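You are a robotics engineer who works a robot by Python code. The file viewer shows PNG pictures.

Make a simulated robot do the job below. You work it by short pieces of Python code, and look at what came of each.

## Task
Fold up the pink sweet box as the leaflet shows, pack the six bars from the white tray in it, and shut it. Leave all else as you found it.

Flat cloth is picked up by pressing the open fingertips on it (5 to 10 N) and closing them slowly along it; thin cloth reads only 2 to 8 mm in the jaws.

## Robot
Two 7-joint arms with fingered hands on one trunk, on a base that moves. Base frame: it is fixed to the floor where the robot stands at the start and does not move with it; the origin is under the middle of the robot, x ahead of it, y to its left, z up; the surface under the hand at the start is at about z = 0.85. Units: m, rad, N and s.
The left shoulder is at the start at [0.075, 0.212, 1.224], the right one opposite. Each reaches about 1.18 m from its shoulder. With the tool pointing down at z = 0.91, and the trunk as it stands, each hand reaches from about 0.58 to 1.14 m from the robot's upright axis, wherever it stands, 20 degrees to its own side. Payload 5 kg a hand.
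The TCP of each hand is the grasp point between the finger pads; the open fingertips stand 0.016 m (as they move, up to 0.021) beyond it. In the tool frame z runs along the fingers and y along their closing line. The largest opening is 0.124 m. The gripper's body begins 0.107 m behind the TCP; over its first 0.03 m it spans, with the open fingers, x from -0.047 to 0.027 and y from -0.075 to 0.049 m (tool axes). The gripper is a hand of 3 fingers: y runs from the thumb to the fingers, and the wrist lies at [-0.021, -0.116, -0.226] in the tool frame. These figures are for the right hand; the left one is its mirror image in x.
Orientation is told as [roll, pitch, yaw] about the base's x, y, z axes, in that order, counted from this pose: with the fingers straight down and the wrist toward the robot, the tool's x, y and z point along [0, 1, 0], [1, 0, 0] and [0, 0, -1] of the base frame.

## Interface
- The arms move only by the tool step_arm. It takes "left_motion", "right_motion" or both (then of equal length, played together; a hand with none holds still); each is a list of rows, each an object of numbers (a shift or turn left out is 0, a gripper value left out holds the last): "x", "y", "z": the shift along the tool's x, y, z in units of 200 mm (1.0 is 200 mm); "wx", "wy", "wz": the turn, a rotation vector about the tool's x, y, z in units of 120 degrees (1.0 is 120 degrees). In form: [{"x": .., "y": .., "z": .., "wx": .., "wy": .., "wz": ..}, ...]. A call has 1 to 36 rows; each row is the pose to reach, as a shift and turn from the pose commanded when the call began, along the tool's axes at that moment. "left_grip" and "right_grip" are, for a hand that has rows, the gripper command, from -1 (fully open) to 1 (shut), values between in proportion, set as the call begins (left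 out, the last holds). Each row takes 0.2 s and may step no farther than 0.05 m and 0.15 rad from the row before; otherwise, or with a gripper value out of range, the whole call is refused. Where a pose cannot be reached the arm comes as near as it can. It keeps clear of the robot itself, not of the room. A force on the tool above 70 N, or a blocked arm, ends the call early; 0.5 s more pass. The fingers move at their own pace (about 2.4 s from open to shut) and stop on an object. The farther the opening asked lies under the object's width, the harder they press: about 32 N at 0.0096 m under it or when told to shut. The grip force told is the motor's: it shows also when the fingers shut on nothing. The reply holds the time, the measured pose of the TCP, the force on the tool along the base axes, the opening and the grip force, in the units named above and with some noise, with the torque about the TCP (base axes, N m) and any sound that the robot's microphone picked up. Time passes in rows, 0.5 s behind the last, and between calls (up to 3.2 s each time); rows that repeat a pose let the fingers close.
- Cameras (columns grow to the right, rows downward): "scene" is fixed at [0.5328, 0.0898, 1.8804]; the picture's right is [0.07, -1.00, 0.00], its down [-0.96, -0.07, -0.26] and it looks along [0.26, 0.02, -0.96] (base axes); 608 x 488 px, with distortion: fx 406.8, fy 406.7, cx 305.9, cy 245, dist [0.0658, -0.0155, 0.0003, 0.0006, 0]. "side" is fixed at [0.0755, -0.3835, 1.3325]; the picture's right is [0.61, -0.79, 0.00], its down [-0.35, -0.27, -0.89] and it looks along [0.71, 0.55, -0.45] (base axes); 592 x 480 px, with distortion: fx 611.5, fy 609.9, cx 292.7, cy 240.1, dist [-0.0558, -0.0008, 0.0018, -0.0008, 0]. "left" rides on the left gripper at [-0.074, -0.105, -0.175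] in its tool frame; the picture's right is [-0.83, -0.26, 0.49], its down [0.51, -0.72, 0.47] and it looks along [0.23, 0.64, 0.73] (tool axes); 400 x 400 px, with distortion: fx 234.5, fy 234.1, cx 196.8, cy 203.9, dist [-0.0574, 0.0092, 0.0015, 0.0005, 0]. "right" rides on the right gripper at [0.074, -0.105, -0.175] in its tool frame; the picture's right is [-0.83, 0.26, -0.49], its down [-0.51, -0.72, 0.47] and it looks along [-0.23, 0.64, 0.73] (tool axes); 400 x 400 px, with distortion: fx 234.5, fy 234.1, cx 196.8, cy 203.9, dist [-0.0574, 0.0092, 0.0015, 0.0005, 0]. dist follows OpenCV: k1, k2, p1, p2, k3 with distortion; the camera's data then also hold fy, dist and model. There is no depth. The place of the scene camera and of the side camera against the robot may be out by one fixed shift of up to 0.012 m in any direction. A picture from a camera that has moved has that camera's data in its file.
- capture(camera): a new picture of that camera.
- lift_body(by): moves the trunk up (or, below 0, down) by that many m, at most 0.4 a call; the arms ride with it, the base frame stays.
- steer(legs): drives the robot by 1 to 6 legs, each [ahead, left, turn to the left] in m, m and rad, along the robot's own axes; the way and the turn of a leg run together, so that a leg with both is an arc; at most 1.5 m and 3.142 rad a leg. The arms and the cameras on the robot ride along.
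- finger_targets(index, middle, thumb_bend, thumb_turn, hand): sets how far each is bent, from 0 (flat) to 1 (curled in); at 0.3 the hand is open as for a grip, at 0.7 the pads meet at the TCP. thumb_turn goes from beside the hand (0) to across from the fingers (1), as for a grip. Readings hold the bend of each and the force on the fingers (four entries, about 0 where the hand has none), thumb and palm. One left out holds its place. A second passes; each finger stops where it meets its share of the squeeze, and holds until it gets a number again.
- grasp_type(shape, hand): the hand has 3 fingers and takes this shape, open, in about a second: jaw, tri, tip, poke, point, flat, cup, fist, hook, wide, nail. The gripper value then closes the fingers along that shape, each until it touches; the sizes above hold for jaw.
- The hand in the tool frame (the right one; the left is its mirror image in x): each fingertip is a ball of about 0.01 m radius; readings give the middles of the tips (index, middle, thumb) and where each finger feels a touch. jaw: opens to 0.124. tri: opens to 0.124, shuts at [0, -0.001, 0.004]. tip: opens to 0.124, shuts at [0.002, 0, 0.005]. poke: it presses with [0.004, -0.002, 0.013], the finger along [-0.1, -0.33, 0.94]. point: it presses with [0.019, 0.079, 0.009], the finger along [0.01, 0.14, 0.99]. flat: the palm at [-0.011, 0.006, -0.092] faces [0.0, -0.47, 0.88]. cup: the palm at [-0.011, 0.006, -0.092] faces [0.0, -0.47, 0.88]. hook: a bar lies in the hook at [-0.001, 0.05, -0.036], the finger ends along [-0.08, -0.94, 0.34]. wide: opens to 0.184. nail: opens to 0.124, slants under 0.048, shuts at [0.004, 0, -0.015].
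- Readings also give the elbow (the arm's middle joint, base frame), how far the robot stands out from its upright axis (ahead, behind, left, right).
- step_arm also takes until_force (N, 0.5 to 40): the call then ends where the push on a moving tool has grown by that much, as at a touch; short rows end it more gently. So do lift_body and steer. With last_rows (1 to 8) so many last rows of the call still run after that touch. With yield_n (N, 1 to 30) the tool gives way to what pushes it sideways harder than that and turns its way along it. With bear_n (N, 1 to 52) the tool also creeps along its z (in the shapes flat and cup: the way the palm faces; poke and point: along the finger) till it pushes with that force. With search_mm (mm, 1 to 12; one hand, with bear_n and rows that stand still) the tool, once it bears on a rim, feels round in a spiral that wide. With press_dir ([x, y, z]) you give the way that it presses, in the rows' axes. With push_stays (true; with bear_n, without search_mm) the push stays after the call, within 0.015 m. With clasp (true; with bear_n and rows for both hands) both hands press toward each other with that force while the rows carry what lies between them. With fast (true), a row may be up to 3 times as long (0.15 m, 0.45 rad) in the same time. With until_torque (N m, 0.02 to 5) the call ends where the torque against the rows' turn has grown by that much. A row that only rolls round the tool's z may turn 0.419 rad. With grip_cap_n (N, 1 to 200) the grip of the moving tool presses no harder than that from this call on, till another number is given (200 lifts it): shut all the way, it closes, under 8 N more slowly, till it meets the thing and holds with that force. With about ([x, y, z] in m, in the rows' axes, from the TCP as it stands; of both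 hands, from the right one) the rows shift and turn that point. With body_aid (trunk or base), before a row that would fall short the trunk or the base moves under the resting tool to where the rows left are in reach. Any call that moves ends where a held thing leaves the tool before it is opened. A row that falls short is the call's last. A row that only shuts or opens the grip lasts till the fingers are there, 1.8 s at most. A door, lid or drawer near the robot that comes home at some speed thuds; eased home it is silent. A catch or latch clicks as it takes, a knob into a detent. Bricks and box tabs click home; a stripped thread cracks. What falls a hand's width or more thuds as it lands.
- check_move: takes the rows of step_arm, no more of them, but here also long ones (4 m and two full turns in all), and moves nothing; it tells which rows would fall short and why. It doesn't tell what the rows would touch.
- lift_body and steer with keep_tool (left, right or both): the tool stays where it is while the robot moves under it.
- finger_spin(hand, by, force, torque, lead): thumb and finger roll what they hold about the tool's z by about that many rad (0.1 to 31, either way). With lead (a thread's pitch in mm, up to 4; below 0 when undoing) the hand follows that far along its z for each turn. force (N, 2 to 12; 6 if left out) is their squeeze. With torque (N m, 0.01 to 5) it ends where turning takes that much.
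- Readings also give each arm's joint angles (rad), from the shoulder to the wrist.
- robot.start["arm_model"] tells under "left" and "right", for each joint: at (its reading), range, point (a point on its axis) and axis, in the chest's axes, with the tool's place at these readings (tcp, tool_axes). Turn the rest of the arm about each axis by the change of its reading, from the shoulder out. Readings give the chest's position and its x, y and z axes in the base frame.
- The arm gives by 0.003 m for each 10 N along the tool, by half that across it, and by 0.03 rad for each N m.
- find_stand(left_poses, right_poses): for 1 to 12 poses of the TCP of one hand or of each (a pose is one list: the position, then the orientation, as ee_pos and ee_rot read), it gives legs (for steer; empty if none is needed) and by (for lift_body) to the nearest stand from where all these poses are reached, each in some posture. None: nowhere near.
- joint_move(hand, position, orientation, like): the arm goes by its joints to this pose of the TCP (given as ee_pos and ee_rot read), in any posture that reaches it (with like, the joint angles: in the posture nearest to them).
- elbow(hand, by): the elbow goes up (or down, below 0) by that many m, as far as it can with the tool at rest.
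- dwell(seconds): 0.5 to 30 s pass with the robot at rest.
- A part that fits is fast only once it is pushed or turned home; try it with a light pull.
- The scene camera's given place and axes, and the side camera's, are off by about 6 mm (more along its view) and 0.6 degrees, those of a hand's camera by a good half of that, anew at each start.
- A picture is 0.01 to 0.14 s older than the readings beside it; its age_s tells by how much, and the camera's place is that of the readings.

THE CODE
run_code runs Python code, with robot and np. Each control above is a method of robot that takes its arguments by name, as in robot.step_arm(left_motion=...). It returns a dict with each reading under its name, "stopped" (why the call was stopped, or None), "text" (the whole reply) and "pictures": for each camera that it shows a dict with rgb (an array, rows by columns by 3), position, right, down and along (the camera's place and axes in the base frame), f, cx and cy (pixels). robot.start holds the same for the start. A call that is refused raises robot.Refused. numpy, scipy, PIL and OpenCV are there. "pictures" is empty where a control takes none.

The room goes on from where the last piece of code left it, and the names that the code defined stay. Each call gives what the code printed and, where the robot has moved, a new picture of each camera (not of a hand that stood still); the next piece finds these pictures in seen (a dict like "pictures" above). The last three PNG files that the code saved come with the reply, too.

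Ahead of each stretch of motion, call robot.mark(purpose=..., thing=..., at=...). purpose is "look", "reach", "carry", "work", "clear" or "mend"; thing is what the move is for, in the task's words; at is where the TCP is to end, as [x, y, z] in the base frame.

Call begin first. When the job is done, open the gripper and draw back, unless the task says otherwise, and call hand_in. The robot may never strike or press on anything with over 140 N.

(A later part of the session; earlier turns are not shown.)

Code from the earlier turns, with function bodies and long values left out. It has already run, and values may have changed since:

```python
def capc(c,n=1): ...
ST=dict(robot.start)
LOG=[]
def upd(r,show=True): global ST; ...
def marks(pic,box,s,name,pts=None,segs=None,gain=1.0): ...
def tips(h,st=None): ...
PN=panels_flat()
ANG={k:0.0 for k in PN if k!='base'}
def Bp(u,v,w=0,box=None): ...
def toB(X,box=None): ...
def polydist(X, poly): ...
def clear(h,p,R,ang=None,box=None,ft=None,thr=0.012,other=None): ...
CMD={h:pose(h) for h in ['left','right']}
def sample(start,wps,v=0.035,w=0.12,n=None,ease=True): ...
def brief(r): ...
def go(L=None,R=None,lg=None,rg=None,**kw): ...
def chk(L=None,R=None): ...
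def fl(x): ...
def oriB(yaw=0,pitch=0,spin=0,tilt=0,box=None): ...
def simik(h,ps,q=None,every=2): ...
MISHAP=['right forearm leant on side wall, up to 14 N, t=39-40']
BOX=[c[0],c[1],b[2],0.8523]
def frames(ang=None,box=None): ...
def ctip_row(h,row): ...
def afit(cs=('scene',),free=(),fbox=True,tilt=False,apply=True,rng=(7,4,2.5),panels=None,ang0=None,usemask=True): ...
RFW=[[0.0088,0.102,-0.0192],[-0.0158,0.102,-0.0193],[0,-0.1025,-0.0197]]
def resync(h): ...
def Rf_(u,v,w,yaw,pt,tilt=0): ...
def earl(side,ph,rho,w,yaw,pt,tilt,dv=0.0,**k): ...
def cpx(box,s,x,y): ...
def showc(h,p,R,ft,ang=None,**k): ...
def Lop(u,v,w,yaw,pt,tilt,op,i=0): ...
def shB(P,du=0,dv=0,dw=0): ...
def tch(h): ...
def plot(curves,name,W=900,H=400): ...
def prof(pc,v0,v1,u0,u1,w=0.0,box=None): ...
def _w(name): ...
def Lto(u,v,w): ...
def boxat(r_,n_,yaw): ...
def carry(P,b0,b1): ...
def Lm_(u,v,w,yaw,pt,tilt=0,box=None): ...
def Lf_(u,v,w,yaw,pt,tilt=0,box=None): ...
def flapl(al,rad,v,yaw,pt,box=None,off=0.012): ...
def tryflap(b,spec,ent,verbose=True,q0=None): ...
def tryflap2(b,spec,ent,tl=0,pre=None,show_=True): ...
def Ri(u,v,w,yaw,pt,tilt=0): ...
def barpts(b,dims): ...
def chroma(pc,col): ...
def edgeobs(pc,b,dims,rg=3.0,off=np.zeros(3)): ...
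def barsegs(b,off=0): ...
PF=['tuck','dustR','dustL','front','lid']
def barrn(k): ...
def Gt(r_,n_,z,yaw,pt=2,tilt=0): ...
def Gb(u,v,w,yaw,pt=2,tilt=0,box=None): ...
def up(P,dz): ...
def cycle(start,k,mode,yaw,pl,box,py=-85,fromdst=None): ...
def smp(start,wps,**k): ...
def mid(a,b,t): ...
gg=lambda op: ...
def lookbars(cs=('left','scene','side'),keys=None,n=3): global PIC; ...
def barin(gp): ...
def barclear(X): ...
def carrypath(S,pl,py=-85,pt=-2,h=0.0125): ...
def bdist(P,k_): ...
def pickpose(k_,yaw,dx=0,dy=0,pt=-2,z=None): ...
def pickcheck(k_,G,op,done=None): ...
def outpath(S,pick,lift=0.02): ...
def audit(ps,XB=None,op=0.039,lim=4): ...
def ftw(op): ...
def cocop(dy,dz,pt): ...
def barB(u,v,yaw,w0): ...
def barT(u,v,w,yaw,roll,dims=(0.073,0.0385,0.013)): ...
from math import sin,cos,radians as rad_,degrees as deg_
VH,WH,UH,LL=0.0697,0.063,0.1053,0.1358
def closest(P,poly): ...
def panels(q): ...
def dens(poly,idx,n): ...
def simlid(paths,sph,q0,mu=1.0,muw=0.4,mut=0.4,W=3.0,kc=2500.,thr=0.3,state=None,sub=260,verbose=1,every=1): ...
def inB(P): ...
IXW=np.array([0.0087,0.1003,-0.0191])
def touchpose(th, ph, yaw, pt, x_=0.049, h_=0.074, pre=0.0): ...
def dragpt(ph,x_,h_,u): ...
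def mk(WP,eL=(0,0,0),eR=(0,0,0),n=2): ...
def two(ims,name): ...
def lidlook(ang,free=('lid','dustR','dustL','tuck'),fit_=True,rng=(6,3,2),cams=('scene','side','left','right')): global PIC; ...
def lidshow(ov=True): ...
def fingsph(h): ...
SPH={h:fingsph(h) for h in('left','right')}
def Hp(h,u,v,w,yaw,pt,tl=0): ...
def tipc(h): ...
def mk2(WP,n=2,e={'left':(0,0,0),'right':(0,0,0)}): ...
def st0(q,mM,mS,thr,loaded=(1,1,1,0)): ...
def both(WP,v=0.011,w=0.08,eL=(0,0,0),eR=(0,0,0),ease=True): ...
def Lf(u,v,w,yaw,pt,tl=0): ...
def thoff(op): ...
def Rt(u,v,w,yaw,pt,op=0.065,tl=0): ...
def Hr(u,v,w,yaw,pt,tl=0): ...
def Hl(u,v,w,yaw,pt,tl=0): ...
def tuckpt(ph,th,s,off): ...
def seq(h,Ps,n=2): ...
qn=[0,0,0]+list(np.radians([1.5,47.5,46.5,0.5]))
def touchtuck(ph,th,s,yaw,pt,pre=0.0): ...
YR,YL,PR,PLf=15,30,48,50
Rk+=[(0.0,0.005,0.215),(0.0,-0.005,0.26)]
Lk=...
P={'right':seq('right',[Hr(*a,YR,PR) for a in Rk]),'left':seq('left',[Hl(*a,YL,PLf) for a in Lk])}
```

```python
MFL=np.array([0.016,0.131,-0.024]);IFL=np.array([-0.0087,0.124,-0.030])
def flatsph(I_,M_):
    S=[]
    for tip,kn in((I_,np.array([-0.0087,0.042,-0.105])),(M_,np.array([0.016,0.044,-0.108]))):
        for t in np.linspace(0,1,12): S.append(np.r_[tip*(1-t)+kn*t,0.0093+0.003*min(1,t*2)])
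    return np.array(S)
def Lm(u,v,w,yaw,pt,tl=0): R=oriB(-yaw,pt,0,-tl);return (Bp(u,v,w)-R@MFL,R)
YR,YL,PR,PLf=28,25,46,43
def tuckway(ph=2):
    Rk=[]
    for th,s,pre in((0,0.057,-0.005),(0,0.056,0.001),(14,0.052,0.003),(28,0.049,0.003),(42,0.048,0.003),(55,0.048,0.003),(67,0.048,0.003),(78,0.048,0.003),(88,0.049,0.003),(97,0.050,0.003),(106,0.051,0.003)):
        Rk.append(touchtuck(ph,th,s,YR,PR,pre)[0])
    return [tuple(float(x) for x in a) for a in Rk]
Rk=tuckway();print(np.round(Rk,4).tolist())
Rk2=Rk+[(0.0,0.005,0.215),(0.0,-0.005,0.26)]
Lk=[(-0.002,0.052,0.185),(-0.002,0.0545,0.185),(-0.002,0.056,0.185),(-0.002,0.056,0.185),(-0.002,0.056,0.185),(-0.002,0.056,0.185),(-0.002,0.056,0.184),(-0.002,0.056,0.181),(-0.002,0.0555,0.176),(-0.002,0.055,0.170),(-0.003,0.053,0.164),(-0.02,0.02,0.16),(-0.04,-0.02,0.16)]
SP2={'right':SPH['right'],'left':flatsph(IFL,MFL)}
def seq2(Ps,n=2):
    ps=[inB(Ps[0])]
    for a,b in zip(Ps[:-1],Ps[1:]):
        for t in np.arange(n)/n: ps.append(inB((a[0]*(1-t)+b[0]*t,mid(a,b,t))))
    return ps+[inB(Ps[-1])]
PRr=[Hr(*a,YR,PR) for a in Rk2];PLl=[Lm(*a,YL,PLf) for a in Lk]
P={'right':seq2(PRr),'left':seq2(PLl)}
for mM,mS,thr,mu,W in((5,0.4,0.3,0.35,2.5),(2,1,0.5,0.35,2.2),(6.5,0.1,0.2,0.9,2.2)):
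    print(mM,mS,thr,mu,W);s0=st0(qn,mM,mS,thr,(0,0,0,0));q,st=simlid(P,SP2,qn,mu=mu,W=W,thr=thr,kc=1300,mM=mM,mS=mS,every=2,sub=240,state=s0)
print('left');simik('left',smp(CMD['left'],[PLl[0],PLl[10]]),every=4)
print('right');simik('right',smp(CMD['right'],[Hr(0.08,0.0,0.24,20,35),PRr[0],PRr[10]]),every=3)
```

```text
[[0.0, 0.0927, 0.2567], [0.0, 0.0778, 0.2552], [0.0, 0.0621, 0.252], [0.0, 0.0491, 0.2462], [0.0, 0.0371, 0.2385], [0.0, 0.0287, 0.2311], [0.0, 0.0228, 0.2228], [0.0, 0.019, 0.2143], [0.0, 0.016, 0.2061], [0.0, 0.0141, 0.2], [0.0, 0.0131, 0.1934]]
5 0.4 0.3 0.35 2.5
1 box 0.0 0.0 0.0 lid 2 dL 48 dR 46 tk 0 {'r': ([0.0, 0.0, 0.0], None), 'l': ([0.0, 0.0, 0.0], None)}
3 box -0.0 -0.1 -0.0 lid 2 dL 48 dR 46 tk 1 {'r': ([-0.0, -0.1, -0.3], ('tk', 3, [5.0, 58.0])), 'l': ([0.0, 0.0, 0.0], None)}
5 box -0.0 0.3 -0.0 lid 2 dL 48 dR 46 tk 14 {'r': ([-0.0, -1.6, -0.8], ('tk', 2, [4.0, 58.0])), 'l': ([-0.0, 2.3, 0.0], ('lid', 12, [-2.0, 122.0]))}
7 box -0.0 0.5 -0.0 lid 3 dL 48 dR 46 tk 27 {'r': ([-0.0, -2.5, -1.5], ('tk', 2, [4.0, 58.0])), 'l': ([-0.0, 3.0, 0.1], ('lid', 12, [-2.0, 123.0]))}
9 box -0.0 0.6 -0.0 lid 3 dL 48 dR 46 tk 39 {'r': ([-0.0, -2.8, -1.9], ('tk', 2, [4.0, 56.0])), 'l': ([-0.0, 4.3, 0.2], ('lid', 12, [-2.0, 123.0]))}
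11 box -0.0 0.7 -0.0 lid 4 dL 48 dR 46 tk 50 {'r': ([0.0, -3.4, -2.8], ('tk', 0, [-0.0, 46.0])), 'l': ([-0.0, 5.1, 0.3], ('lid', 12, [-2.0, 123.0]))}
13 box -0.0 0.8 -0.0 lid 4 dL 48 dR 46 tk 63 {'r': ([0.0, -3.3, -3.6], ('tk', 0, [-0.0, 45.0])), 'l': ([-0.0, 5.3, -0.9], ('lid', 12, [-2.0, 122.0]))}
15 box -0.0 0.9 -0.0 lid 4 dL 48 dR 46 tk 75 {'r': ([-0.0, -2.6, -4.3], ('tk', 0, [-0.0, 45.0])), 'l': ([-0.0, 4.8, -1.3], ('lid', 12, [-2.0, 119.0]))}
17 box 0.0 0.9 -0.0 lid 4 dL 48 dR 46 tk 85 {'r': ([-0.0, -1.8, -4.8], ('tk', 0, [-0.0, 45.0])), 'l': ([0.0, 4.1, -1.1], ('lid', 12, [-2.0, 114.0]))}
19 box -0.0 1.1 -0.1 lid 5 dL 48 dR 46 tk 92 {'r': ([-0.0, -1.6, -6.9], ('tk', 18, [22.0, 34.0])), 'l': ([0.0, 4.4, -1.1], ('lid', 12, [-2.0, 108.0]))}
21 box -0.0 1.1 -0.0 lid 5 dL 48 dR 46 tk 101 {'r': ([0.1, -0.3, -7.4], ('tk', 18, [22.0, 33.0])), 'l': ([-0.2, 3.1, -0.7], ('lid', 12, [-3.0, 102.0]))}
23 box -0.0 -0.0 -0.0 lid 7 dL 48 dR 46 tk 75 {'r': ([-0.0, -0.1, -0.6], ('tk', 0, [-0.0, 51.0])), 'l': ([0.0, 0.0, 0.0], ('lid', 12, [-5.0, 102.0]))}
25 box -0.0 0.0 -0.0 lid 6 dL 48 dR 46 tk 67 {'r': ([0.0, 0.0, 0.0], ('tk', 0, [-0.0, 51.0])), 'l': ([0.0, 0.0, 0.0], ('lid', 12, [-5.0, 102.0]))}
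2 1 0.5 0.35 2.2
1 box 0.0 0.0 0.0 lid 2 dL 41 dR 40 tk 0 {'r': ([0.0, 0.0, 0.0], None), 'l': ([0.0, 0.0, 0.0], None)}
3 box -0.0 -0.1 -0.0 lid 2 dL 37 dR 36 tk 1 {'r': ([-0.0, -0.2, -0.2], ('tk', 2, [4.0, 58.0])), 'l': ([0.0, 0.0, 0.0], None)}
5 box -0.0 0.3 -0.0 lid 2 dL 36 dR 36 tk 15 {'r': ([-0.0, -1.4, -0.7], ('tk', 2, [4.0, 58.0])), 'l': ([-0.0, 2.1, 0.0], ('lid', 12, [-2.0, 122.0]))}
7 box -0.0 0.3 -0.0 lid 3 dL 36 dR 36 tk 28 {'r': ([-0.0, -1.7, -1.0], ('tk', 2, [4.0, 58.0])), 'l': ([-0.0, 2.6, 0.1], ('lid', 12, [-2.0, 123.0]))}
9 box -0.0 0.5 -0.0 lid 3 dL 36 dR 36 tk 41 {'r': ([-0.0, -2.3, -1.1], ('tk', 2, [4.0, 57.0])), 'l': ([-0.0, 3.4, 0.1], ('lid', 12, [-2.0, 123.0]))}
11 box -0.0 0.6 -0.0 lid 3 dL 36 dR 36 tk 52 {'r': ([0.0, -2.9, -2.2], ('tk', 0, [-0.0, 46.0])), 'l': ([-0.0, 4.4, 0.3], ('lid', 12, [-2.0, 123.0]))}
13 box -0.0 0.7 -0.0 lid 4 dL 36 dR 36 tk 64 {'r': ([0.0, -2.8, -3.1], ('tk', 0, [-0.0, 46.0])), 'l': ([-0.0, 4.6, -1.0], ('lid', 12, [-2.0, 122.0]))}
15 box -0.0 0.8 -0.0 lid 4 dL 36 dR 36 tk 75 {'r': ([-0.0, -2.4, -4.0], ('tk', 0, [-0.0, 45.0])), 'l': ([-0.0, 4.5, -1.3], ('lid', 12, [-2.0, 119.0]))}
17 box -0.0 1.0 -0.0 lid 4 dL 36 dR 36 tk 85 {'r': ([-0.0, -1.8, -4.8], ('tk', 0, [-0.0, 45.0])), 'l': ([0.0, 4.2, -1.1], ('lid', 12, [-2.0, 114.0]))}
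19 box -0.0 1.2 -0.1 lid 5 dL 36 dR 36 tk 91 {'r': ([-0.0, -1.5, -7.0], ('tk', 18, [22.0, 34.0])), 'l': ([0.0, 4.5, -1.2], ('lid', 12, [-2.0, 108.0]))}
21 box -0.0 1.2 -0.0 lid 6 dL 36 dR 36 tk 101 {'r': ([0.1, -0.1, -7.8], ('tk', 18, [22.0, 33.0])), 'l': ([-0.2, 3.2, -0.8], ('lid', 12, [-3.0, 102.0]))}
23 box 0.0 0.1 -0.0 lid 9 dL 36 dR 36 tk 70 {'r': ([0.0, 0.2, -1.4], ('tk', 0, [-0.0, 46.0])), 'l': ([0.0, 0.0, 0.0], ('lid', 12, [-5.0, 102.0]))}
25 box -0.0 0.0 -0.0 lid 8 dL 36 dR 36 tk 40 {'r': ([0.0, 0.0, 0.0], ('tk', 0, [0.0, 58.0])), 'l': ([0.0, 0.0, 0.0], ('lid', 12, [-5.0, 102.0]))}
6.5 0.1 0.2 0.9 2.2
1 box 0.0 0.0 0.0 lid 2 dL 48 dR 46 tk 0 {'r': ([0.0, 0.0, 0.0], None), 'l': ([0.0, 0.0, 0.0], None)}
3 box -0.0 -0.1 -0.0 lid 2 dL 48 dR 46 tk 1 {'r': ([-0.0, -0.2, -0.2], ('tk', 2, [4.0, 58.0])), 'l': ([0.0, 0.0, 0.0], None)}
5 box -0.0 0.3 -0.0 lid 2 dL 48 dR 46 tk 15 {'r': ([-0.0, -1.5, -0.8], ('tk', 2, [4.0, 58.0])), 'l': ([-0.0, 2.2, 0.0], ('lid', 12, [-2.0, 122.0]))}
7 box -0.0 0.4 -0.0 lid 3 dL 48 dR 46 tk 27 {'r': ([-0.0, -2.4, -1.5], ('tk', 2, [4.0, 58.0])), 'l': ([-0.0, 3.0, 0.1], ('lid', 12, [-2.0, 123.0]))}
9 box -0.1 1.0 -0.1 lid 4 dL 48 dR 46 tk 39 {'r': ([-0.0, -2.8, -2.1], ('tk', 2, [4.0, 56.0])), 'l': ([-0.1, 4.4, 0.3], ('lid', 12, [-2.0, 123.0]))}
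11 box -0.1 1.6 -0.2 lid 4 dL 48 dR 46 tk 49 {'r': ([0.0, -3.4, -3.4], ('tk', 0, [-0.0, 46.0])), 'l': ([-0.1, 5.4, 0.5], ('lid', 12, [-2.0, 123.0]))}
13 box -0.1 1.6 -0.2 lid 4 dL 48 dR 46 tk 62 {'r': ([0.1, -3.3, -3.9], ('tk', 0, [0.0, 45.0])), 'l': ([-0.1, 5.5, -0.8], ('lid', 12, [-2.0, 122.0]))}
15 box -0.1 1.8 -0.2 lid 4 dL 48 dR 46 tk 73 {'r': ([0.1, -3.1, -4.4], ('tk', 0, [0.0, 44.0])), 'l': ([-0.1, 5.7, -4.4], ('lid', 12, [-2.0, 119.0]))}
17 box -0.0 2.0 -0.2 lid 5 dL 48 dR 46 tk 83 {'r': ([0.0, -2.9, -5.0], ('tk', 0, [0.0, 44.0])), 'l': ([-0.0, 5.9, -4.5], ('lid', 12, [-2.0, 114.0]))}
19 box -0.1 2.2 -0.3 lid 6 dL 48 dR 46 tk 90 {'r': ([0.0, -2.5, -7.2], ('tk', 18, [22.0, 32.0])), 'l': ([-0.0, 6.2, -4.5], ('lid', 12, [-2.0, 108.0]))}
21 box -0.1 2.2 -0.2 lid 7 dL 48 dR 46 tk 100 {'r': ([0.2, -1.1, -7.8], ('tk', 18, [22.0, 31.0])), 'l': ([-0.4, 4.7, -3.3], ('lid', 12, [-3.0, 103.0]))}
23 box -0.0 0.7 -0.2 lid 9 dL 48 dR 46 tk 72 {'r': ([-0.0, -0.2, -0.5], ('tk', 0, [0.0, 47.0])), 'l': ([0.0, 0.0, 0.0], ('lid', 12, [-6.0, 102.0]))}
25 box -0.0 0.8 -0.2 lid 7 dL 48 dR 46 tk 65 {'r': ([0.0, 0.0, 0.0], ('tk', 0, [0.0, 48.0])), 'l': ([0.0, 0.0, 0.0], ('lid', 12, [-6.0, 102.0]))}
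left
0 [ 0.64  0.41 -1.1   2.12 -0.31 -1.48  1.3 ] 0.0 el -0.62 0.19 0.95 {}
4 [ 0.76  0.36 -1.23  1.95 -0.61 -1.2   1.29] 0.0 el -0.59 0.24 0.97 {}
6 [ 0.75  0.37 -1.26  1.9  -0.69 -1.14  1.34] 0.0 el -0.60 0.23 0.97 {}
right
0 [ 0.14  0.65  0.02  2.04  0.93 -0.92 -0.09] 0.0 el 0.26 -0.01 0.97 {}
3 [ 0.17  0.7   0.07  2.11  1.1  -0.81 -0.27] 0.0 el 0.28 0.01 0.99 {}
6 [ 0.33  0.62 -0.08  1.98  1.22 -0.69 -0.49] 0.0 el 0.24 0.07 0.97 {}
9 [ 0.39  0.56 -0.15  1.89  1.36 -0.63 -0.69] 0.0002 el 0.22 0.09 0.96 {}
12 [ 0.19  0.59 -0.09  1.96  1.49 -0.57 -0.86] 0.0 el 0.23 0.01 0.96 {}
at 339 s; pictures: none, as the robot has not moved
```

```python
robot.mark(purpose='reach',thing='lid of the box',at=fl(PLl[0][0]))
r=robot.finger_targets(hand='left',index=0.0,middle=0.0);upd(r,False);brief(r)
print(ST['left_fingertips'],ST['left_bend'])
resync('left')
IFL,MFL,THL=[np.array(a) for a in ST['left_fingertips']]
Rk=tuckway()
TLs=[0,0,0,0,0,-2,-4,-6,-8,-10,-11]
wr=[Hr(0.088,-0.002,0.165,17,30,4),Hr(0.035,0.028,0.258,25,42),Hr(0.004,0.066,0.277,YR,PR)+(0.03,),Hr(0,0.088,0.268,YR,PR)+(0.018,),Hr(*Rk[0],YR,PR)+(0.01,)]
pr_=smp(CMD['right'],wr,v=0.042,w=0.11);n_=len(pr_)
pl_=sample(CMD['left'],[Lm(-0.08,0.012,0.135,16,32,5),Lm(-0.015,0.036,0.182,YL,PLf-1),Lm(-0.002,0.050,0.185,YL,PLf)+(0.012,)],n=n_,v=0.03);print(n_)
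FTL=np.array(ST['left_fingertips']);FTR=np.array(RFW)
for i in range(n_):
    print(i,np.round(toB(pl_[i][0]+FTL@pl_[i][1].T)*1000).astype(int).tolist(),clear('left',*pl_[i],ft=FTL),'|',np.round(toB(pr_[i][0]+FTR@pr_[i][1].T)*1000).astype(int).tolist(),clear('right',*pr_[i],ft=FTR,other=pl_[i]+(FTL,)))
chk(pl_,pr_)
```

```text
t 340.5 stopped: None
  * left_mean force: [-0.05, -0.01, -0.06]
  * right_mean force: [0.19, -0.23, -0.05]
  left tipsB [[-105, 5, 95], [-131, 7, 70], [-138, -202, 22]] F [0.4, 0.0, -0.3] ff [0.1, 0.0, 0.0, 0.1, 0.0, 0.0] op 0.2067 err [ 0.1 -0.1  1.2] elbow rnz -0.63 0.17 0.95
  right tipsB [[110, -6, 78], [135, -1, 73], [136, -200, 20]] F [0.6, -0.1, 0.0] ff [0.1, 0.0, 0.0, 0.0, 0.0, 0.0] op 0.1829 err [ 2.  -1.4  0. ] elbow rnz 0.25 -0.00 0.97
[[-0.0156, 0.1181, -0.0294], [0.0147, 0.1106, -0.0111], [0.0005, -0.1037, -0.0189]] [0.01, 0.12, 0.0, 1.0]
12
0 [[-99, 4, 102], [-126, 7, 78], [-135, -200, 22]] {'middle-sideL': 6.5, 'middle-spineL': 6.5, 'middle-innerL': 10.3} | [[106, -7, 92], [130, -3, 89], [137, -199, 28]] {}
1 [[-87, 2, 118], [-114, 8, 94], [-129, -195, 24]] {} | [[100, -6, 121], [123, 0, 118], [140, -189, 41]] {}
2 [[-75, 2, 134], [-101, 9, 111], [-121, -188, 26]] {} | [[91, -2, 152], [115, 4, 150], [141, -176, 56]] {}
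3 [[-61, 1, 149], [-88, 11, 126], [-113, -179, 29]] {} | [[81, 3, 186], [104, 11, 184], [138, -160, 76]] {}
4 [[-47, 2, 163], [-73, 14, 141], [-105, -168, 32]] {} | [[60, 14, 225], [83, 23, 224], [125, -137, 103]] {}
5 [[-28, 7, 177], [-54, 21, 156], [-94, -154, 38]] {} | [[38, 27, 256], [60, 37, 256], [109, -110, 121]] {}
6 [[-10, 12, 190], [-35, 29, 170], [-82, -139, 43]] {} | [[20, 44, 269], [42, 55, 269], [93, -85, 129]] {'middle-tuck': 5.4}
7 [[5, 17, 199], [-20, 35, 180], [-74, -124, 45]] {} | [[5, 63, 277], [27, 74, 277], [80, -60, 132]] {'index-tuck': 10.8}
8 [[14, 21, 202], [-11, 40, 183], [-67, -115, 45]] {} | [[1, 80, 275], [22, 91, 275], [75, -42, 128]] {}
9 [[19, 27, 203], [-5, 46, 184], [-61, -108, 45]] {'middle-lid': 9.9} | [[-1, 90, 267], [21, 102, 268], [74, -31, 121]] {}
10 [[22, 30, 203], [-3, 49, 185], [-58, -104, 45]] {'middle-lid': 6.7, 'middle-tuck': 10.5} | [[-1, 93, 261], [21, 105, 261], [74, -28, 114]] {'index-tuck': 9.8}
11 [[23, 31, 203], [-2, 50, 185], [-58, -103, 45]] {'middle-lid': 5.5, 'middle-tuck': 9.5} | [[-1, 94, 258], [21, 105, 258], [74, -28, 111]] {'index-tuck': 7.2}
every row is in reach
left fingertips at the last pose, as now bent (base frame): [[0.665, -0.026, 1.057], [0.683, 0.001, 1.037], [0.526, 0.043, 0.898]]
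right fingertips at the last pose, as now bent (base frame): [[0.726, 0.002, 1.109], [0.741, -0.018, 1.109], [0.612, -0.081, 0.962]]
at 340 s; pictures: scene, left, side
```

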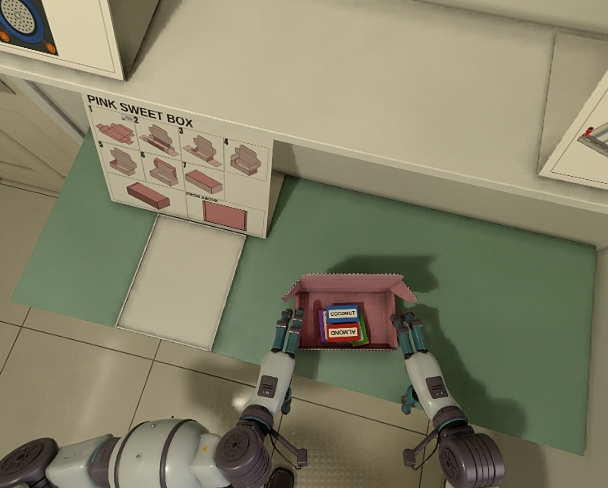

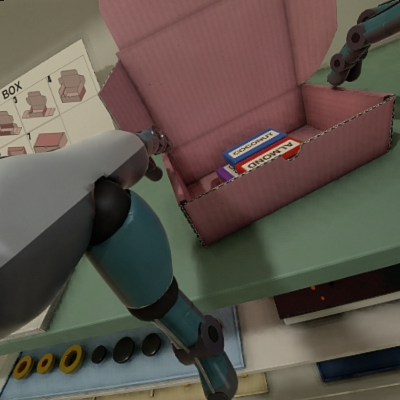

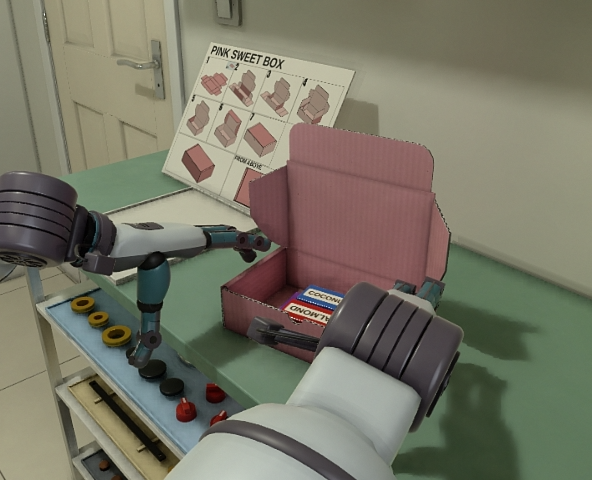

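```python
cd=capc('side',4);cr=capc('right',4);cs=capc('scene',4)
marks(cd,(180,205,290,275),9,'a.png',gain=1.4,pts=tips('left'))
marks(cr,(0,0,110,110),8,'b.png',gain=1.6,pts=tips('left'))
marks(cs,(255,295,320,375),10,'c.png',gain=1.4,pts=tips('left'))
t_,_=ctip_row('left',{'x':0.0});p,R=CMD['left'];print(np.round((t_-p)@R,4))
```

```text
[[-0.0163  0.1175 -0.0305]
 [ 0.0145  0.1103 -0.0118]
 [-0.0001 -0.1027 -0.0195]]
at 340 s; pictures: scene, side, a.png, b.png, c.png
```

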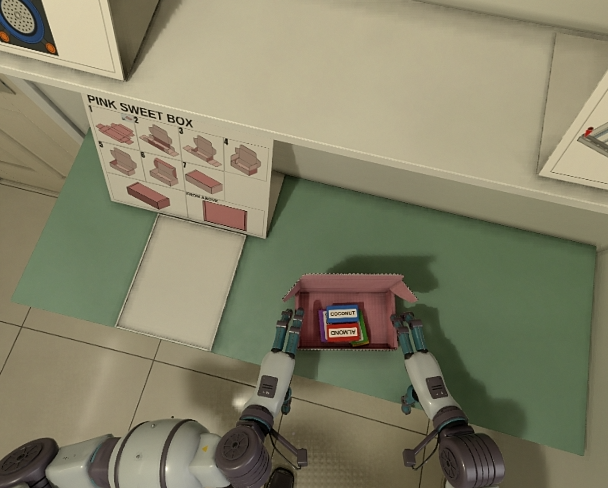

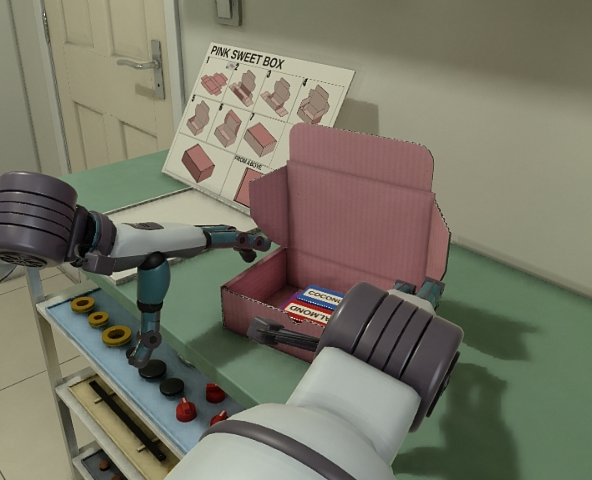

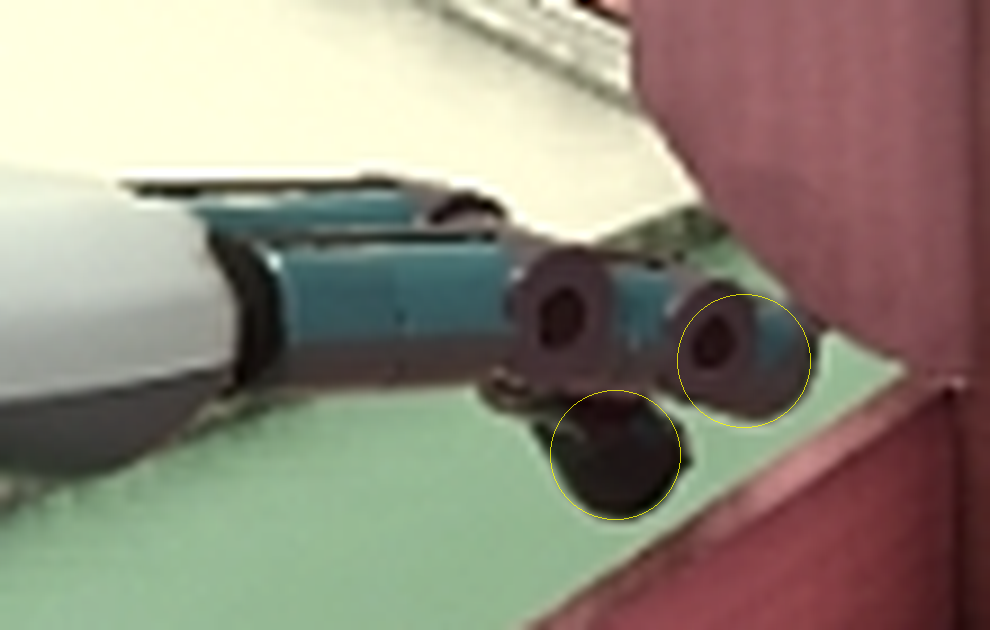

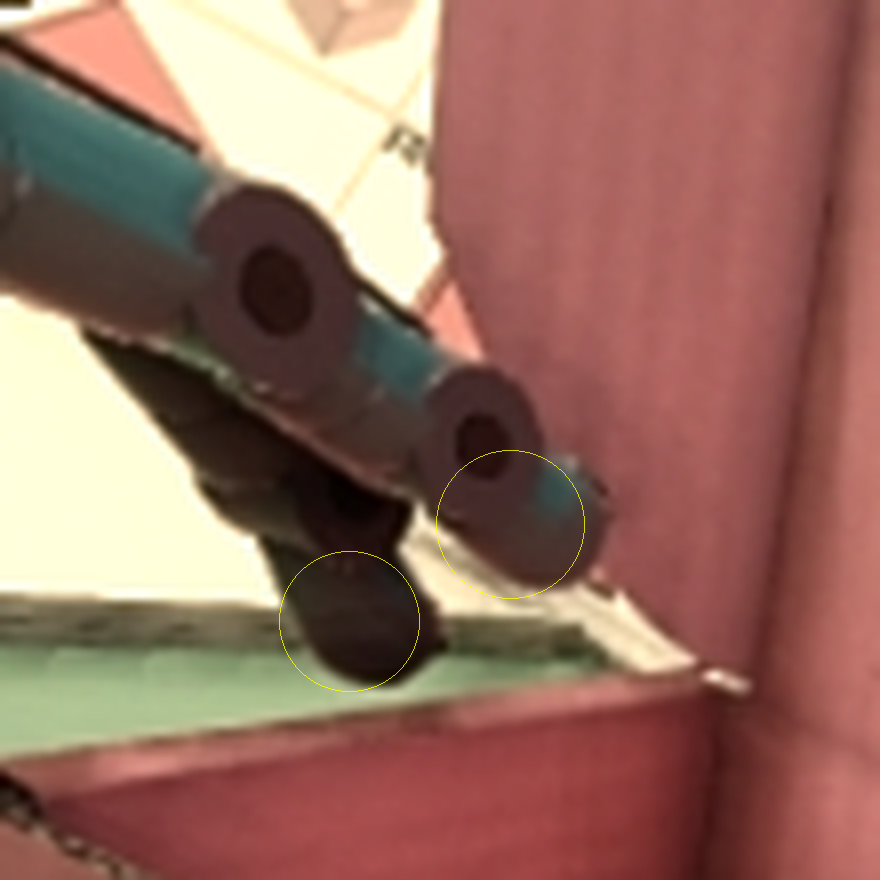

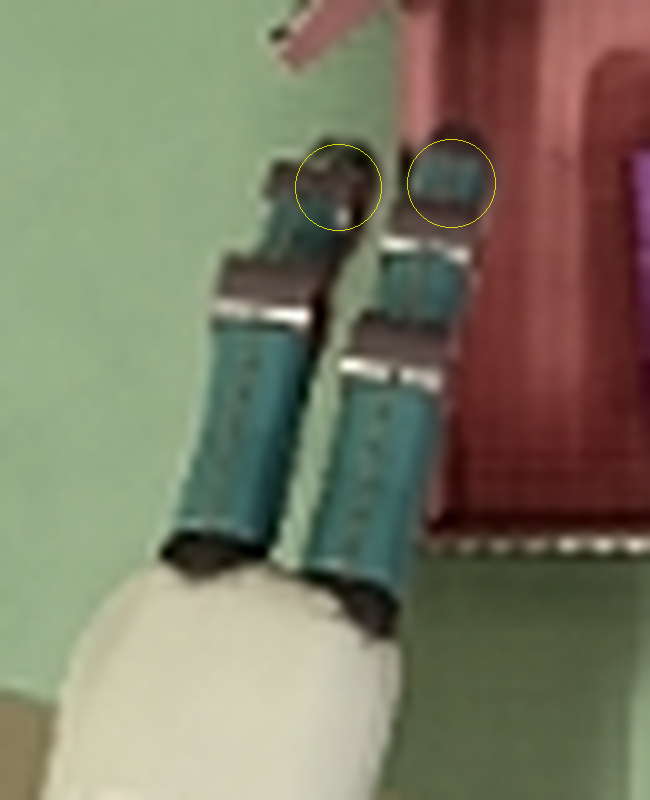

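```python
MFL=np.array([0.0146,0.1105,-0.0115]);IFL=np.array([-0.016,0.1178,-0.030]);FTL=np.array([IFL,MFL,[0,-0.103,-0.019]])
S_=[]
def cp_(a,b,ra,rb,n):
    for t in np.linspace(0,1,n): S_.append(np.r_[np.array(a)*(1-t)+np.array(b)*t,ra*(1-t)+rb*t])
cp_(IFL,(-0.009,0.042,-0.105),0.0095,0.0125,14);cp_(MFL,(0.0155,0.104,-0.035),0.0095,0.0105,4);cp_((0.0155,0.102,-0.040),(0.016,0.084,-0.070),0.0105,0.012,5);cp_((0.016,0.078,-0.076),(0.016,0.044,-0.108),0.012,0.012,5)
SP2={'right':SPH['right'],'left':np.array(S_)}
PLf=44
Lk=[(-0.002,0.052,0.184),(-0.002,0.0545,0.184),(-0.002,0.056,0.184),(-0.002,0.056,0.184),(-0.002,0.056,0.182),(-0.002,0.056,0.178),(-0.002,0.0555,0.173),(-0.002,0.055,0.167),(-0.002,0.054,0.160),(-0.002,0.052,0.153),(-0.004,0.047,0.147),(-0.02,0.02,0.145),(-0.04,-0.02,0.145)]
LPt=[44,44,44,44,44,44,43,42,40,38,36,33,30]
PRr=[Hr(*a,YR,PR,t) for a,t in zip(Rk+[(0.0,0.005,0.215),(0.0,-0.005,0.26)],TLs+[-11,-11])];PLl=[Lm(*a,YL,p_) for a,p_ in zip(Lk,LPt)]
P={'right':seq2(PRr),'left':seq2(PLl)}
for mM,mS,thr,mu,W in((5,0.4,0.3,0.35,2.5),(2,1,0.5,0.3,2.0),(6.5,0.1,0.2,0.9,2.2)):
    print(mM,mS,thr,mu,W);s0=st0(qn,mM,mS,thr,(0,0,0,0));q,st=simlid(P,SP2,qn,mu=mu,W=W,thr=thr,kc=1300,mM=mM,mS=mS,every=2,sub=240,state=s0)
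for i,th in enumerate((0,0,14,28,42,55,67,78,88,97,104)):
    X=SP2['left'][:,:3]@PLl[i][1].T+PLl[i][0];Fr=frames(dict(tuck=th,lid=3));d=(polydist((X-Fr['tuck'][1])@Fr['tuck'][0],PN['tuck'][2])-SP2['left'][:,3]).min()
    print(th,'finger-tuck %.1f'%(d*1000),np.round(toB(PLl[i][0]+FTL[2]@PLl[i][1].T)*1000),{a:b for a,b in clear('left',*PLl[i],ang=dict(tuck=th),ft=FTL).items() if a[:3] not in('ind','mid')},{a:b for a,b in clear('right',*PRr[i],ang=dict(tuck=th),ft=FTR,other=PLl[i]+(FTL,)).items() if a[:3] not in('ind','mid')})
```

```text
5 0.4 0.3 0.35 2.5
1 box 0.0 0.0 0.0 lid 2 dL 48 dR 46 tk 0 {'r': ([0.0, 0.0, 0.0], None), 'l': ([0.0, 0.0, 0.0], None)}
3 box -0.0 -0.1 -0.0 lid 2 dL 48 dR 46 tk 1 {'r': ([-0.0, -0.1, -0.3], ('tk', 3, [5.0, 58.0])), 'l': ([0.0, 0.0, 0.0], None)}
5 box -0.0 0.3 -0.0 lid 2 dL 48 dR 46 tk 15 {'r': ([-0.0, -1.6, -0.8], ('tk', 2, [4.0, 58.0])), 'l': ([-0.0, 2.3, 0.0], ('lid', 14, [-2.0, 121.0]))}
7 box -0.0 0.4 -0.0 lid 3 dL 48 dR 46 tk 27 {'r': ([-0.0, -1.2, -2.4], ('tk', 3, [5.0, 58.0])), 'l': ([-0.0, 3.3, 0.1], ('lid', 14, [-2.0, 122.0]))}
9 box -0.0 0.7 -0.0 lid 3 dL 48 dR 46 tk 39 {'r': ([-0.0, -2.7, -2.0], ('tk', 2, [4.0, 56.0])), 'l': ([-0.0, 4.5, -1.3], ('lid', 14, [-2.0, 120.0]))}
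11 box -0.0 0.8 -0.0 lid 4 dL 48 dR 46 tk 50 {'r': ([-0.1, -3.2, -3.0], ('tk', 0, [0.0, 46.0])), 'l': ([0.0, 5.3, -1.5], ('lid', 14, [-2.0, 116.0]))}
13 box -0.0 0.9 -0.0 lid 4 dL 48 dR 46 tk 62 {'r': ([-0.1, -2.6, -3.9], ('tk', 0, [0.0, 44.0])), 'l': ([0.0, 5.0, -1.3], ('lid', 14, [-2.0, 111.0]))}
15 box -0.0 1.0 -0.0 lid 5 dL 48 dR 46 tk 73 {'r': ([-0.1, -1.9, -4.6], ('tk', 0, [0.0, 43.0])), 'l': ([0.0, 4.5, -1.2], ('lid', 14, [-2.0, 105.0]))}
17 box -0.0 1.1 -0.0 lid 5 dL 48 dR 46 tk 82 {'r': ([-0.1, -1.2, -5.7], ('tk', 0, [0.0, 43.0])), 'l': ([0.0, 4.0, -0.6], ('tk', 22, [-28.0, 56.0]))}
19 box 0.0 1.0 -0.0 lid 6 dL 48 dR 46 tk 87 {'r': ([-0.2, -0.4, -7.7], ('tk', 0, [-0.0, 42.0])), 'l': ([0.3, 2.9, 1.2], ('tk', 23, [-31.0, 58.0]))}
21 box -0.3 0.8 0.1 lid 7 dL 48 dR 46 tk 91 {'r': ([0.3, 3.3, -10.9], ('tk', 0, [0.0, 40.0])), 'l': ([-1.1, -1.2, 3.6], ('tk', 22, [-29.0, 58.0]))}
23 box -0.0 -0.0 0.0 lid 9 dL 48 dR 46 tk 70 {'r': ([-0.0, -0.1, -1.0], ('tk', 0, [0.0, 45.0])), 'l': ([0.0, 0.0, 0.0], ('tk', 22, [-34.0, 58.0]))}
25 box 0.0 -0.0 -0.0 lid 8 dL 48 dR 46 tk 58 {'r': ([0.0, 0.0, 0.0], ('tk', 0, [0.0, 51.0])), 'l': ([0.0, 0.0, 0.0], ('tk', 22, [-34.0, 58.0]))}
2 1 0.5 0.3 2.0
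1 box 0.0 0.0 0.0 lid 2 dL 41 dR 40 tk 0 {'r': ([0.0, 0.0, 0.0], None), 'l': ([0.0, 0.0, 0.0], None)}
3 box -0.0 -0.1 -0.0 lid 2 dL 37 dR 36 tk 1 {'r': ([-0.0, -0.1, -0.3], ('tk', 3, [5.0, 58.0])), 'l': ([0.0, 0.0, 0.0], None)}
5 box -0.0 0.3 -0.0 lid 2 dL 36 dR 36 tk 15 {'r': ([-0.0, -1.4, -0.7], ('tk', 2, [4.0, 58.0])), 'l': ([-0.0, 2.1, 0.0], ('lid', 14, [-2.0, 121.0]))}
7 box -0.0 0.4 -0.0 lid 3 dL 36 dR 36 tk 28 {'r': ([-0.0, -1.7, -1.0], ('tk', 2, [4.0, 58.0])), 'l': ([-0.0, 2.7, 0.1], ('lid', 14, [-2.0, 122.0]))}
9 box -0.0 0.5 -0.0 lid 3 dL 36 dR 36 tk 41 {'r': ([-0.0, -2.2, -1.3], ('tk', 2, [4.0, 57.0])), 'l': ([-0.0, 3.4, -0.8], ('lid', 14, [-2.0, 120.0]))}
11 box -0.0 0.7 -0.0 lid 4 dL 36 dR 36 tk 52 {'r': ([-0.0, -2.8, -2.2], ('tk', 0, [0.0, 46.0])), 'l': ([0.0, 4.6, -1.1], ('lid', 14, [-2.0, 116.0]))}
13 box -0.0 0.8 -0.0 lid 4 dL 36 dR 36 tk 63 {'r': ([-0.0, -2.5, -3.3], ('tk', 0, [0.0, 45.0])), 'l': ([0.0, 4.6, -1.0], ('lid', 14, [-2.0, 111.0]))}
15 box -0.0 1.0 -0.0 lid 5 dL 36 dR 36 tk 73 {'r': ([-0.0, -1.8, -4.3], ('tk', 0, [0.0, 43.0])), 'l': ([0.0, 4.3, -0.9], ('lid', 14, [-2.0, 105.0]))}
17 box -0.0 1.1 -0.0 lid 5 dL 36 dR 36 tk 82 {'r': ([-0.0, -1.2, -5.6], ('tk', 0, [0.0, 42.0])), 'l': ([0.0, 4.0, -0.3], ('tk', 22, [-28.0, 56.0]))}
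19 box 0.1 1.0 -0.1 lid 6 dL 36 dR 36 tk 87 {'r': ([-0.1, -0.3, -7.7], ('tk', 0, [-0.0, 42.0])), 'l': ([0.3, 2.9, 1.4], ('tk', 23, [-31.0, 58.0]))}
21 box -0.3 0.9 0.0 lid 8 dL 36 dR 36 tk 91 {'r': ([0.3, 3.3, -10.9], ('tk', 0, [0.0, 40.0])), 'l': ([-1.0, -1.1, 3.6], ('tk', 22, [-29.0, 58.0]))}
23 box -0.0 0.0 0.0 lid 10 dL 36 dR 36 tk 67 {'r': ([-0.0, 0.1, -1.4], ('tk', 0, [0.0, 43.0])), 'l': ([0.0, 0.0, 0.0], ('tk', 22, [-34.0, 58.0]))}
25 box -0.0 -0.0 -0.0 lid 9 dL 36 dR 36 tk 40 {'r': ([0.0, 0.0, 0.0], ('tk', 0, [0.0, 58.0])), 'l': ([0.0, 0.0, 0.0], ('tk', 22, [-34.0, 58.0]))}
6.5 0.1 0.2 0.9 2.2
1 box 0.0 0.0 0.0 lid 2 dL 48 dR 46 tk 0 {'r': ([0.0, 0.0, 0.0], None), 'l': ([0.0, 0.0, 0.0], None)}
3 box -0.0 -0.1 -0.0 lid 2 dL 48 dR 46 tk 1 {'r': ([-0.0, -0.2, -0.2], ('tk', 2, [4.0, 58.0])), 'l': ([0.0, 0.0, 0.0], None)}
5 box -0.0 0.3 -0.0 lid 2 dL 48 dR 46 tk 15 {'r': ([-0.0, -1.6, -0.8], ('tk', 2, [4.0, 58.0])), 'l': ([-0.0, 2.3, 0.0], ('lid', 14, [-2.0, 121.0]))}
7 box -0.0 0.5 -0.0 lid 3 dL 48 dR 46 tk 27 {'r': ([-0.0, -2.3, -1.4], ('tk', 2, [4.0, 58.0])), 'l': ([-0.0, 3.2, 0.1], ('lid', 14, [-2.0, 122.0]))}
9 box -0.0 0.8 -0.0 lid 4 dL 48 dR 46 tk 39 {'r': ([-0.0, -2.8, -2.2], ('tk', 2, [4.0, 56.0])), 'l': ([-0.0, 4.7, -2.3], ('lid', 14, [-2.0, 120.0]))}
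11 box -0.0 1.1 -0.0 lid 4 dL 48 dR 46 tk 49 {'r': ([-0.1, -3.2, -3.6], ('tk', 0, [0.0, 45.0])), 'l': ([0.0, 5.9, -4.6], ('lid', 14, [-2.0, 116.0]))}
13 box -0.0 1.1 -0.0 lid 4 dL 48 dR 46 tk 61 {'r': ([-0.1, -2.5, -4.3], ('tk', 0, [0.0, 44.0])), 'l': ([0.0, 5.4, -4.1], ('lid', 14, [-2.0, 111.0]))}
15 box -0.0 1.2 -0.0 lid 5 dL 48 dR 46 tk 72 {'r': ([-0.1, -1.7, -4.9], ('tk', 0, [0.0, 43.0])), 'l': ([0.0, 4.6, -3.5], ('lid', 14, [-2.0, 105.0]))}
17 box -0.0 1.2 -0.0 lid 5 dL 48 dR 46 tk 82 {'r': ([-0.1, -1.1, -5.7], ('tk', 0, [0.0, 43.0])), 'l': ([0.0, 4.1, -2.6], ('tk', 22, [-28.0, 56.0]))}
19 box 0.1 1.0 -0.1 lid 6 dL 48 dR 46 tk 88 {'r': ([-0.2, -0.4, -7.6], ('tk', 0, [-0.0, 42.0])), 'l': ([0.4, 3.0, 0.2], ('tk', 23, [-31.0, 58.0]))}
21 box -0.3 0.8 0.1 lid 7 dL 48 dR 46 tk 91 {'r': ([0.3, 3.4, -10.8], ('tk', 0, [0.0, 40.0])), 'l': ([-1.1, -1.3, 3.6], ('tk', 22, [-29.0, 58.0]))}
23 box -0.0 0.0 -0.0 lid 10 dL 48 dR 46 tk 68 {'r': ([-0.1, -0.0, -1.1], ('tk', 0, [0.0, 44.0])), 'l': ([0.0, 0.0, 0.0], ('tk', 22, [-34.0, 58.0]))}
25 box -0.0 0.0 -0.0 lid 9 dL 48 dR 46 tk 57 {'r': ([0.0, 0.0, 0.0], ('tk', 0, [-0.0, 50.0])), 'l': ([0.0, 0.0, 0.0], ('tk', 22, [-34.0, 58.0]))}
0 finger-tuck 6.6 [-56. -98.  41.] {} {}
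0 finger-tuck 5.2 [-56. -96.  41.] {} {}
14 finger-tuck 4.4 [-56. -94.  41.] {} {}
28 finger-tuck 4.4 [-56. -94.  41.] {} {}
42 finger-tuck 6.1 [-56. -94.  39.] {} {}
55 finger-tuck 4.4 [-56. -94.  35.] {} {}
67 finger-tuck 4.2 [-57. -97.  33.] {} {}
78 finger-tuck 1.1 [ -58. -100.   30.] {} {}
88 finger-tuck -4.1 [ -60. -105.   29.] {} {}
97 finger-tuck -6.8 [ -62. -111.   27.] {} {}
104 finger-tuck -6.9 [ -66. -120.   28.] {} {}
at 340 s; pictures: none, as the robot has not moved
```

```python
Rk=Rk[:7]+[tuple(float(x) for x in touchtuck(2,th,s,YR,PR,0.003)[0]) for th,s in((78,0.048),(89,0.047),(99,0.046),(108,0.045))]
Lk=[(-0.002,0.052,0.184),(-0.002,0.0545,0.184),(-0.002,0.056,0.184),(-0.002,0.056,0.184),(-0.002,0.056,0.182),(-0.002,0.056,0.178),(-0.002,0.0555,0.172),(-0.002,0.054,0.164),(-0.003,0.044,0.156),(-0.008,0.022,0.148),(-0.018,-0.005,0.143),(-0.03,-0.02,0.145),(-0.04,-0.03,0.145)]
LPt=[44,44,44,44,44,44,44,43,42,39,36,33,30]
PRr=[Hr(*a,YR,PR,t) for a,t in zip(Rk+[(0.0,0.005,0.215),(0.0,-0.005,0.26)],TLs+[-11,-11])];PLl=[Lm(*a,YL,p_) for a,p_ in zip(Lk,LPt)]
P={'right':seq2(PRr),'left':seq2(PLl)}
for mM,mS,thr,mu,W in((5,0.4,0.3,0.35,2.5),(2,1,0.5,0.3,2.0)):
    s0=st0(qn,mM,mS,thr,(0,0,0,0));q,st=simlid({h:v[:22] for h,v in P.items()},SP2,qn,mu=mu,W=W,thr=thr,kc=1300,mM=mM,mS=mS,every=2,sub=240,state=s0)
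wr=[Hr(0.088,-0.002,0.165,17,30,4),Hr(0.038,0.018,0.260,25,42),Hr(0.004,0.062,0.279,YR,PR)+(0.03,),Hr(0,0.088,0.269,YR,PR)+(0.018,),Hr(*Rk[0],YR,PR)+(0.01,)]
pr_=smp(CMD['right'],wr,v=0.042,w=0.11);n_=len(pr_)
pl_=sample(CMD['left'],[Lm(-0.128,0.003,0.088,9,19,9),Lm(-0.08,0.012,0.138,16,32,5),Lm(-0.015,0.036,0.182,YL,PLf-1),Lm(-0.002,0.050,0.184,YL,PLf)+(0.012,)],n=n_,v=0.03);print(n_)
mn=99
for i in range(n_):
    c1,c2=clear('left',*pl_[i],ft=FTL),clear('right',*pr_[i],ft=FTR,other=pl_[i]+(FTL,))
    if c1 or c2: print(i,c1,c2);mn=min([mn]+list(c1.values())+list(c2.values()))
if mn>4:
    robot.mark(purpose='reach',thing='front flap of the lid',at=fl(pr_[-1][0]))
    r=go(pl_,pr_);lidlook({},fit_=False)
```

```text
1 box 0.0 0.0 0.0 lid 2 dL 48 dR 46 tk 0 {'r': ([0.0, 0.0, 0.0], None), 'l': ([0.0, 0.0, 0.0], None)}
3 box -0.0 -0.1 -0.0 lid 2 dL 48 dR 46 tk 1 {'r': ([-0.0, -0.1, -0.3], ('tk', 3, [5.0, 58.0])), 'l': ([0.0, 0.0, 0.0], None)}
5 box -0.0 0.3 -0.0 lid 2 dL 48 dR 46 tk 15 {'r': ([-0.0, -1.6, -0.8], ('tk', 2, [4.0, 58.0])), 'l': ([-0.0, 2.3, 0.0], ('lid', 14, [-2.0, 121.0]))}
7 box -0.0 0.4 -0.0 lid 3 dL 48 dR 46 tk 27 {'r': ([-0.0, -1.2, -2.4], ('tk', 3, [5.0, 58.0])), 'l': ([-0.0, 3.3, 0.1], ('lid', 14, [-2.0, 122.0]))}
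9 box -0.0 0.7 -0.0 lid 3 dL 48 dR 46 tk 39 {'r': ([-0.0, -2.7, -2.0], ('tk', 2, [4.0, 56.0])), 'l': ([-0.0, 4.5, -1.3], ('lid', 14, [-2.0, 120.0]))}
11 box -0.0 0.8 -0.0 lid 4 dL 48 dR 46 tk 50 {'r': ([-0.1, -3.2, -3.0], ('tk', 0, [0.0, 46.0])), 'l': ([0.0, 5.3, -1.5], ('lid', 14, [-2.0, 116.0]))}
13 box -0.0 0.9 -0.0 lid 4 dL 48 dR 46 tk 62 {'r': ([-0.1, -2.5, -3.9], ('tk', 0, [0.0, 44.0])), 'l': ([0.0, 5.0, -1.3], ('lid', 14, [-2.0, 110.0]))}
15 box -0.0 1.0 -0.0 lid 5 dL 48 dR 46 tk 72 {'r': ([-0.1, -1.1, -4.9], ('tk', 0, [0.0, 43.0])), 'l': ([0.0, 3.5, -0.9], ('lid', 14, [-2.0, 102.0]))}
17 box -0.0 0.8 -0.0 lid 10 dL 48 dR 46 tk 74 {'r': ([-0.0, 1.5, -6.6], ('tk', 0, [0.0, 30.0])), 'l': ([-0.0, 0.6, 0.0], ('lid', 14, [-3.0, 96.0]))}
19 box 0.0 1.0 -0.0 lid 14 dL 48 dR 46 tk 74 {'r': ([0.0, 2.7, -8.7], ('tk', 0, [-0.0, 20.0])), 'l': ([0.0, 0.0, 0.0], ('lid', 14, [-3.0, 96.0]))}
21 box 0.0 1.7 0.0 lid 14 dL 48 dR 46 tk 83 {'r': ([0.0, 4.3, -12.2], ('tk', 0, [0.0, 20.0])), 'l': ([0.0, 0.0, 0.0], ('lid', 14, [-3.0, 96.0]))}
1 box 0.0 0.0 0.0 lid 2 dL 41 dR 40 tk 0 {'r': ([0.0, 0.0, 0.0], None), 'l': ([0.0, 0.0, 0.0], None)}
3 box -0.0 -0.1 -0.0 lid 2 dL 37 dR 36 tk 1 {'r': ([-0.0, -0.1, -0.3], ('tk', 3, [5.0, 58.0])), 'l': ([0.0, 0.0, 0.0], None)}
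5 box -0.0 0.3 -0.0 lid 2 dL 36 dR 36 tk 15 {'r': ([-0.0, -1.4, -0.7], ('tk', 2, [4.0, 58.0])), 'l': ([-0.0, 2.1, 0.0], ('lid', 14, [-2.0, 121.0]))}
7 box -0.0 0.4 -0.0 lid 3 dL 36 dR 36 tk 28 {'r': ([-0.0, -1.7, -1.0], ('tk', 2, [4.0, 58.0])), 'l': ([-0.0, 2.7, 0.1], ('lid', 14, [-2.0, 122.0]))}
9 box -0.0 0.5 -0.0 lid 3 dL 36 dR 36 tk 41 {'r': ([-0.0, -2.2, -1.3], ('tk', 2, [4.0, 57.0])), 'l': ([-0.0, 3.4, -0.8], ('lid', 14, [-2.0, 120.0]))}
11 box -0.0 0.7 -0.0 lid 4 dL 36 dR 36 tk 52 {'r': ([-0.0, -2.8, -2.2], ('tk', 0, [0.0, 46.0])), 'l': ([0.0, 4.6, -1.1], ('lid', 14, [-2.0, 116.0]))}
13 box -0.0 0.8 -0.0 lid 4 dL 36 dR 36 tk 63 {'r': ([-0.0, -2.4, -3.3], ('tk', 0, [0.0, 45.0])), 'l': ([0.0, 4.6, -1.0], ('lid', 14, [-2.0, 110.0]))}
15 box -0.0 0.9 -0.0 lid 5 dL 36 dR 36 tk 73 {'r': ([-0.0, -1.0, -4.5], ('tk', 0, [0.0, 43.0])), 'l': ([0.0, 3.4, -0.7], ('lid', 14, [-2.0, 102.0]))}
17 box -0.0 0.8 -0.0 lid 10 dL 36 dR 36 tk 74 {'r': ([-0.0, 1.2, -6.2], ('tk', 0, [0.0, 30.0])), 'l': ([-0.0, 1.0, -0.0], ('lid', 14, [-3.0, 96.0]))}
19 box 0.0 -0.0 -0.0 lid 22 dL 36 dR 36 tk 49 {'r': ([0.0, -0.0, -2.0], ('tk', 0, [-0.0, 5.0])), 'l': ([0.0, 0.0, 0.0], ('lid', 14, [-4.0, 96.0]))}
21 box -0.0 0.3 0.1 lid 25 dL 36 dR 36 tk 48 {'r': ([-0.0, 0.7, -2.3], ('tk', 13, [30.0, 58.0])), 'l': ([0.0, 0.0, 0.0], ('lid', 14, [-4.0, 96.0]))}
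12
6 {} {'middle-tuck': 10.6}
9 {'middle-lid': 9.9} {}
10 {'middle-lid': 6.6, 'middle-tuck': 11.1} {'index-tuck': 10.0}
11 {'middle-lid': 5.5, 'middle-tuck': 10.1} {'index-tuck': 7.2}
t 343.8 stopped: None
  * left joints allow a turn about the tool's z of: [2.269, -2.443]
  * right joints allow a turn about the tool's z of: [0.873, -3.142]
  left tipsB [[22, 30, 203], [0, 56, 208], [-57, -100, 41]] F [0.1, 0.5, -0.3] ff [0.0, 0.0, 0.0, 0.0, 0.0, 0.0] op 0.2076 err [-0.1  0.1  0.6] elbow rnz -0.60 0.24 0.98
  right tipsB [[-1, 95, 257], [21, 108, 257], [73, -26, 110]] F [-0.1, 0.9, 0.1] ff [0.0, 0.0, 0.0, 0.1, 0.0, 0.0] op 0.1829 err [ 1.4  0.5 -0.1] elbow rnz 0.21 0.10 0.96
at 344 s; pictures: scene, right, left, side, a.png, b.png, c.png
```

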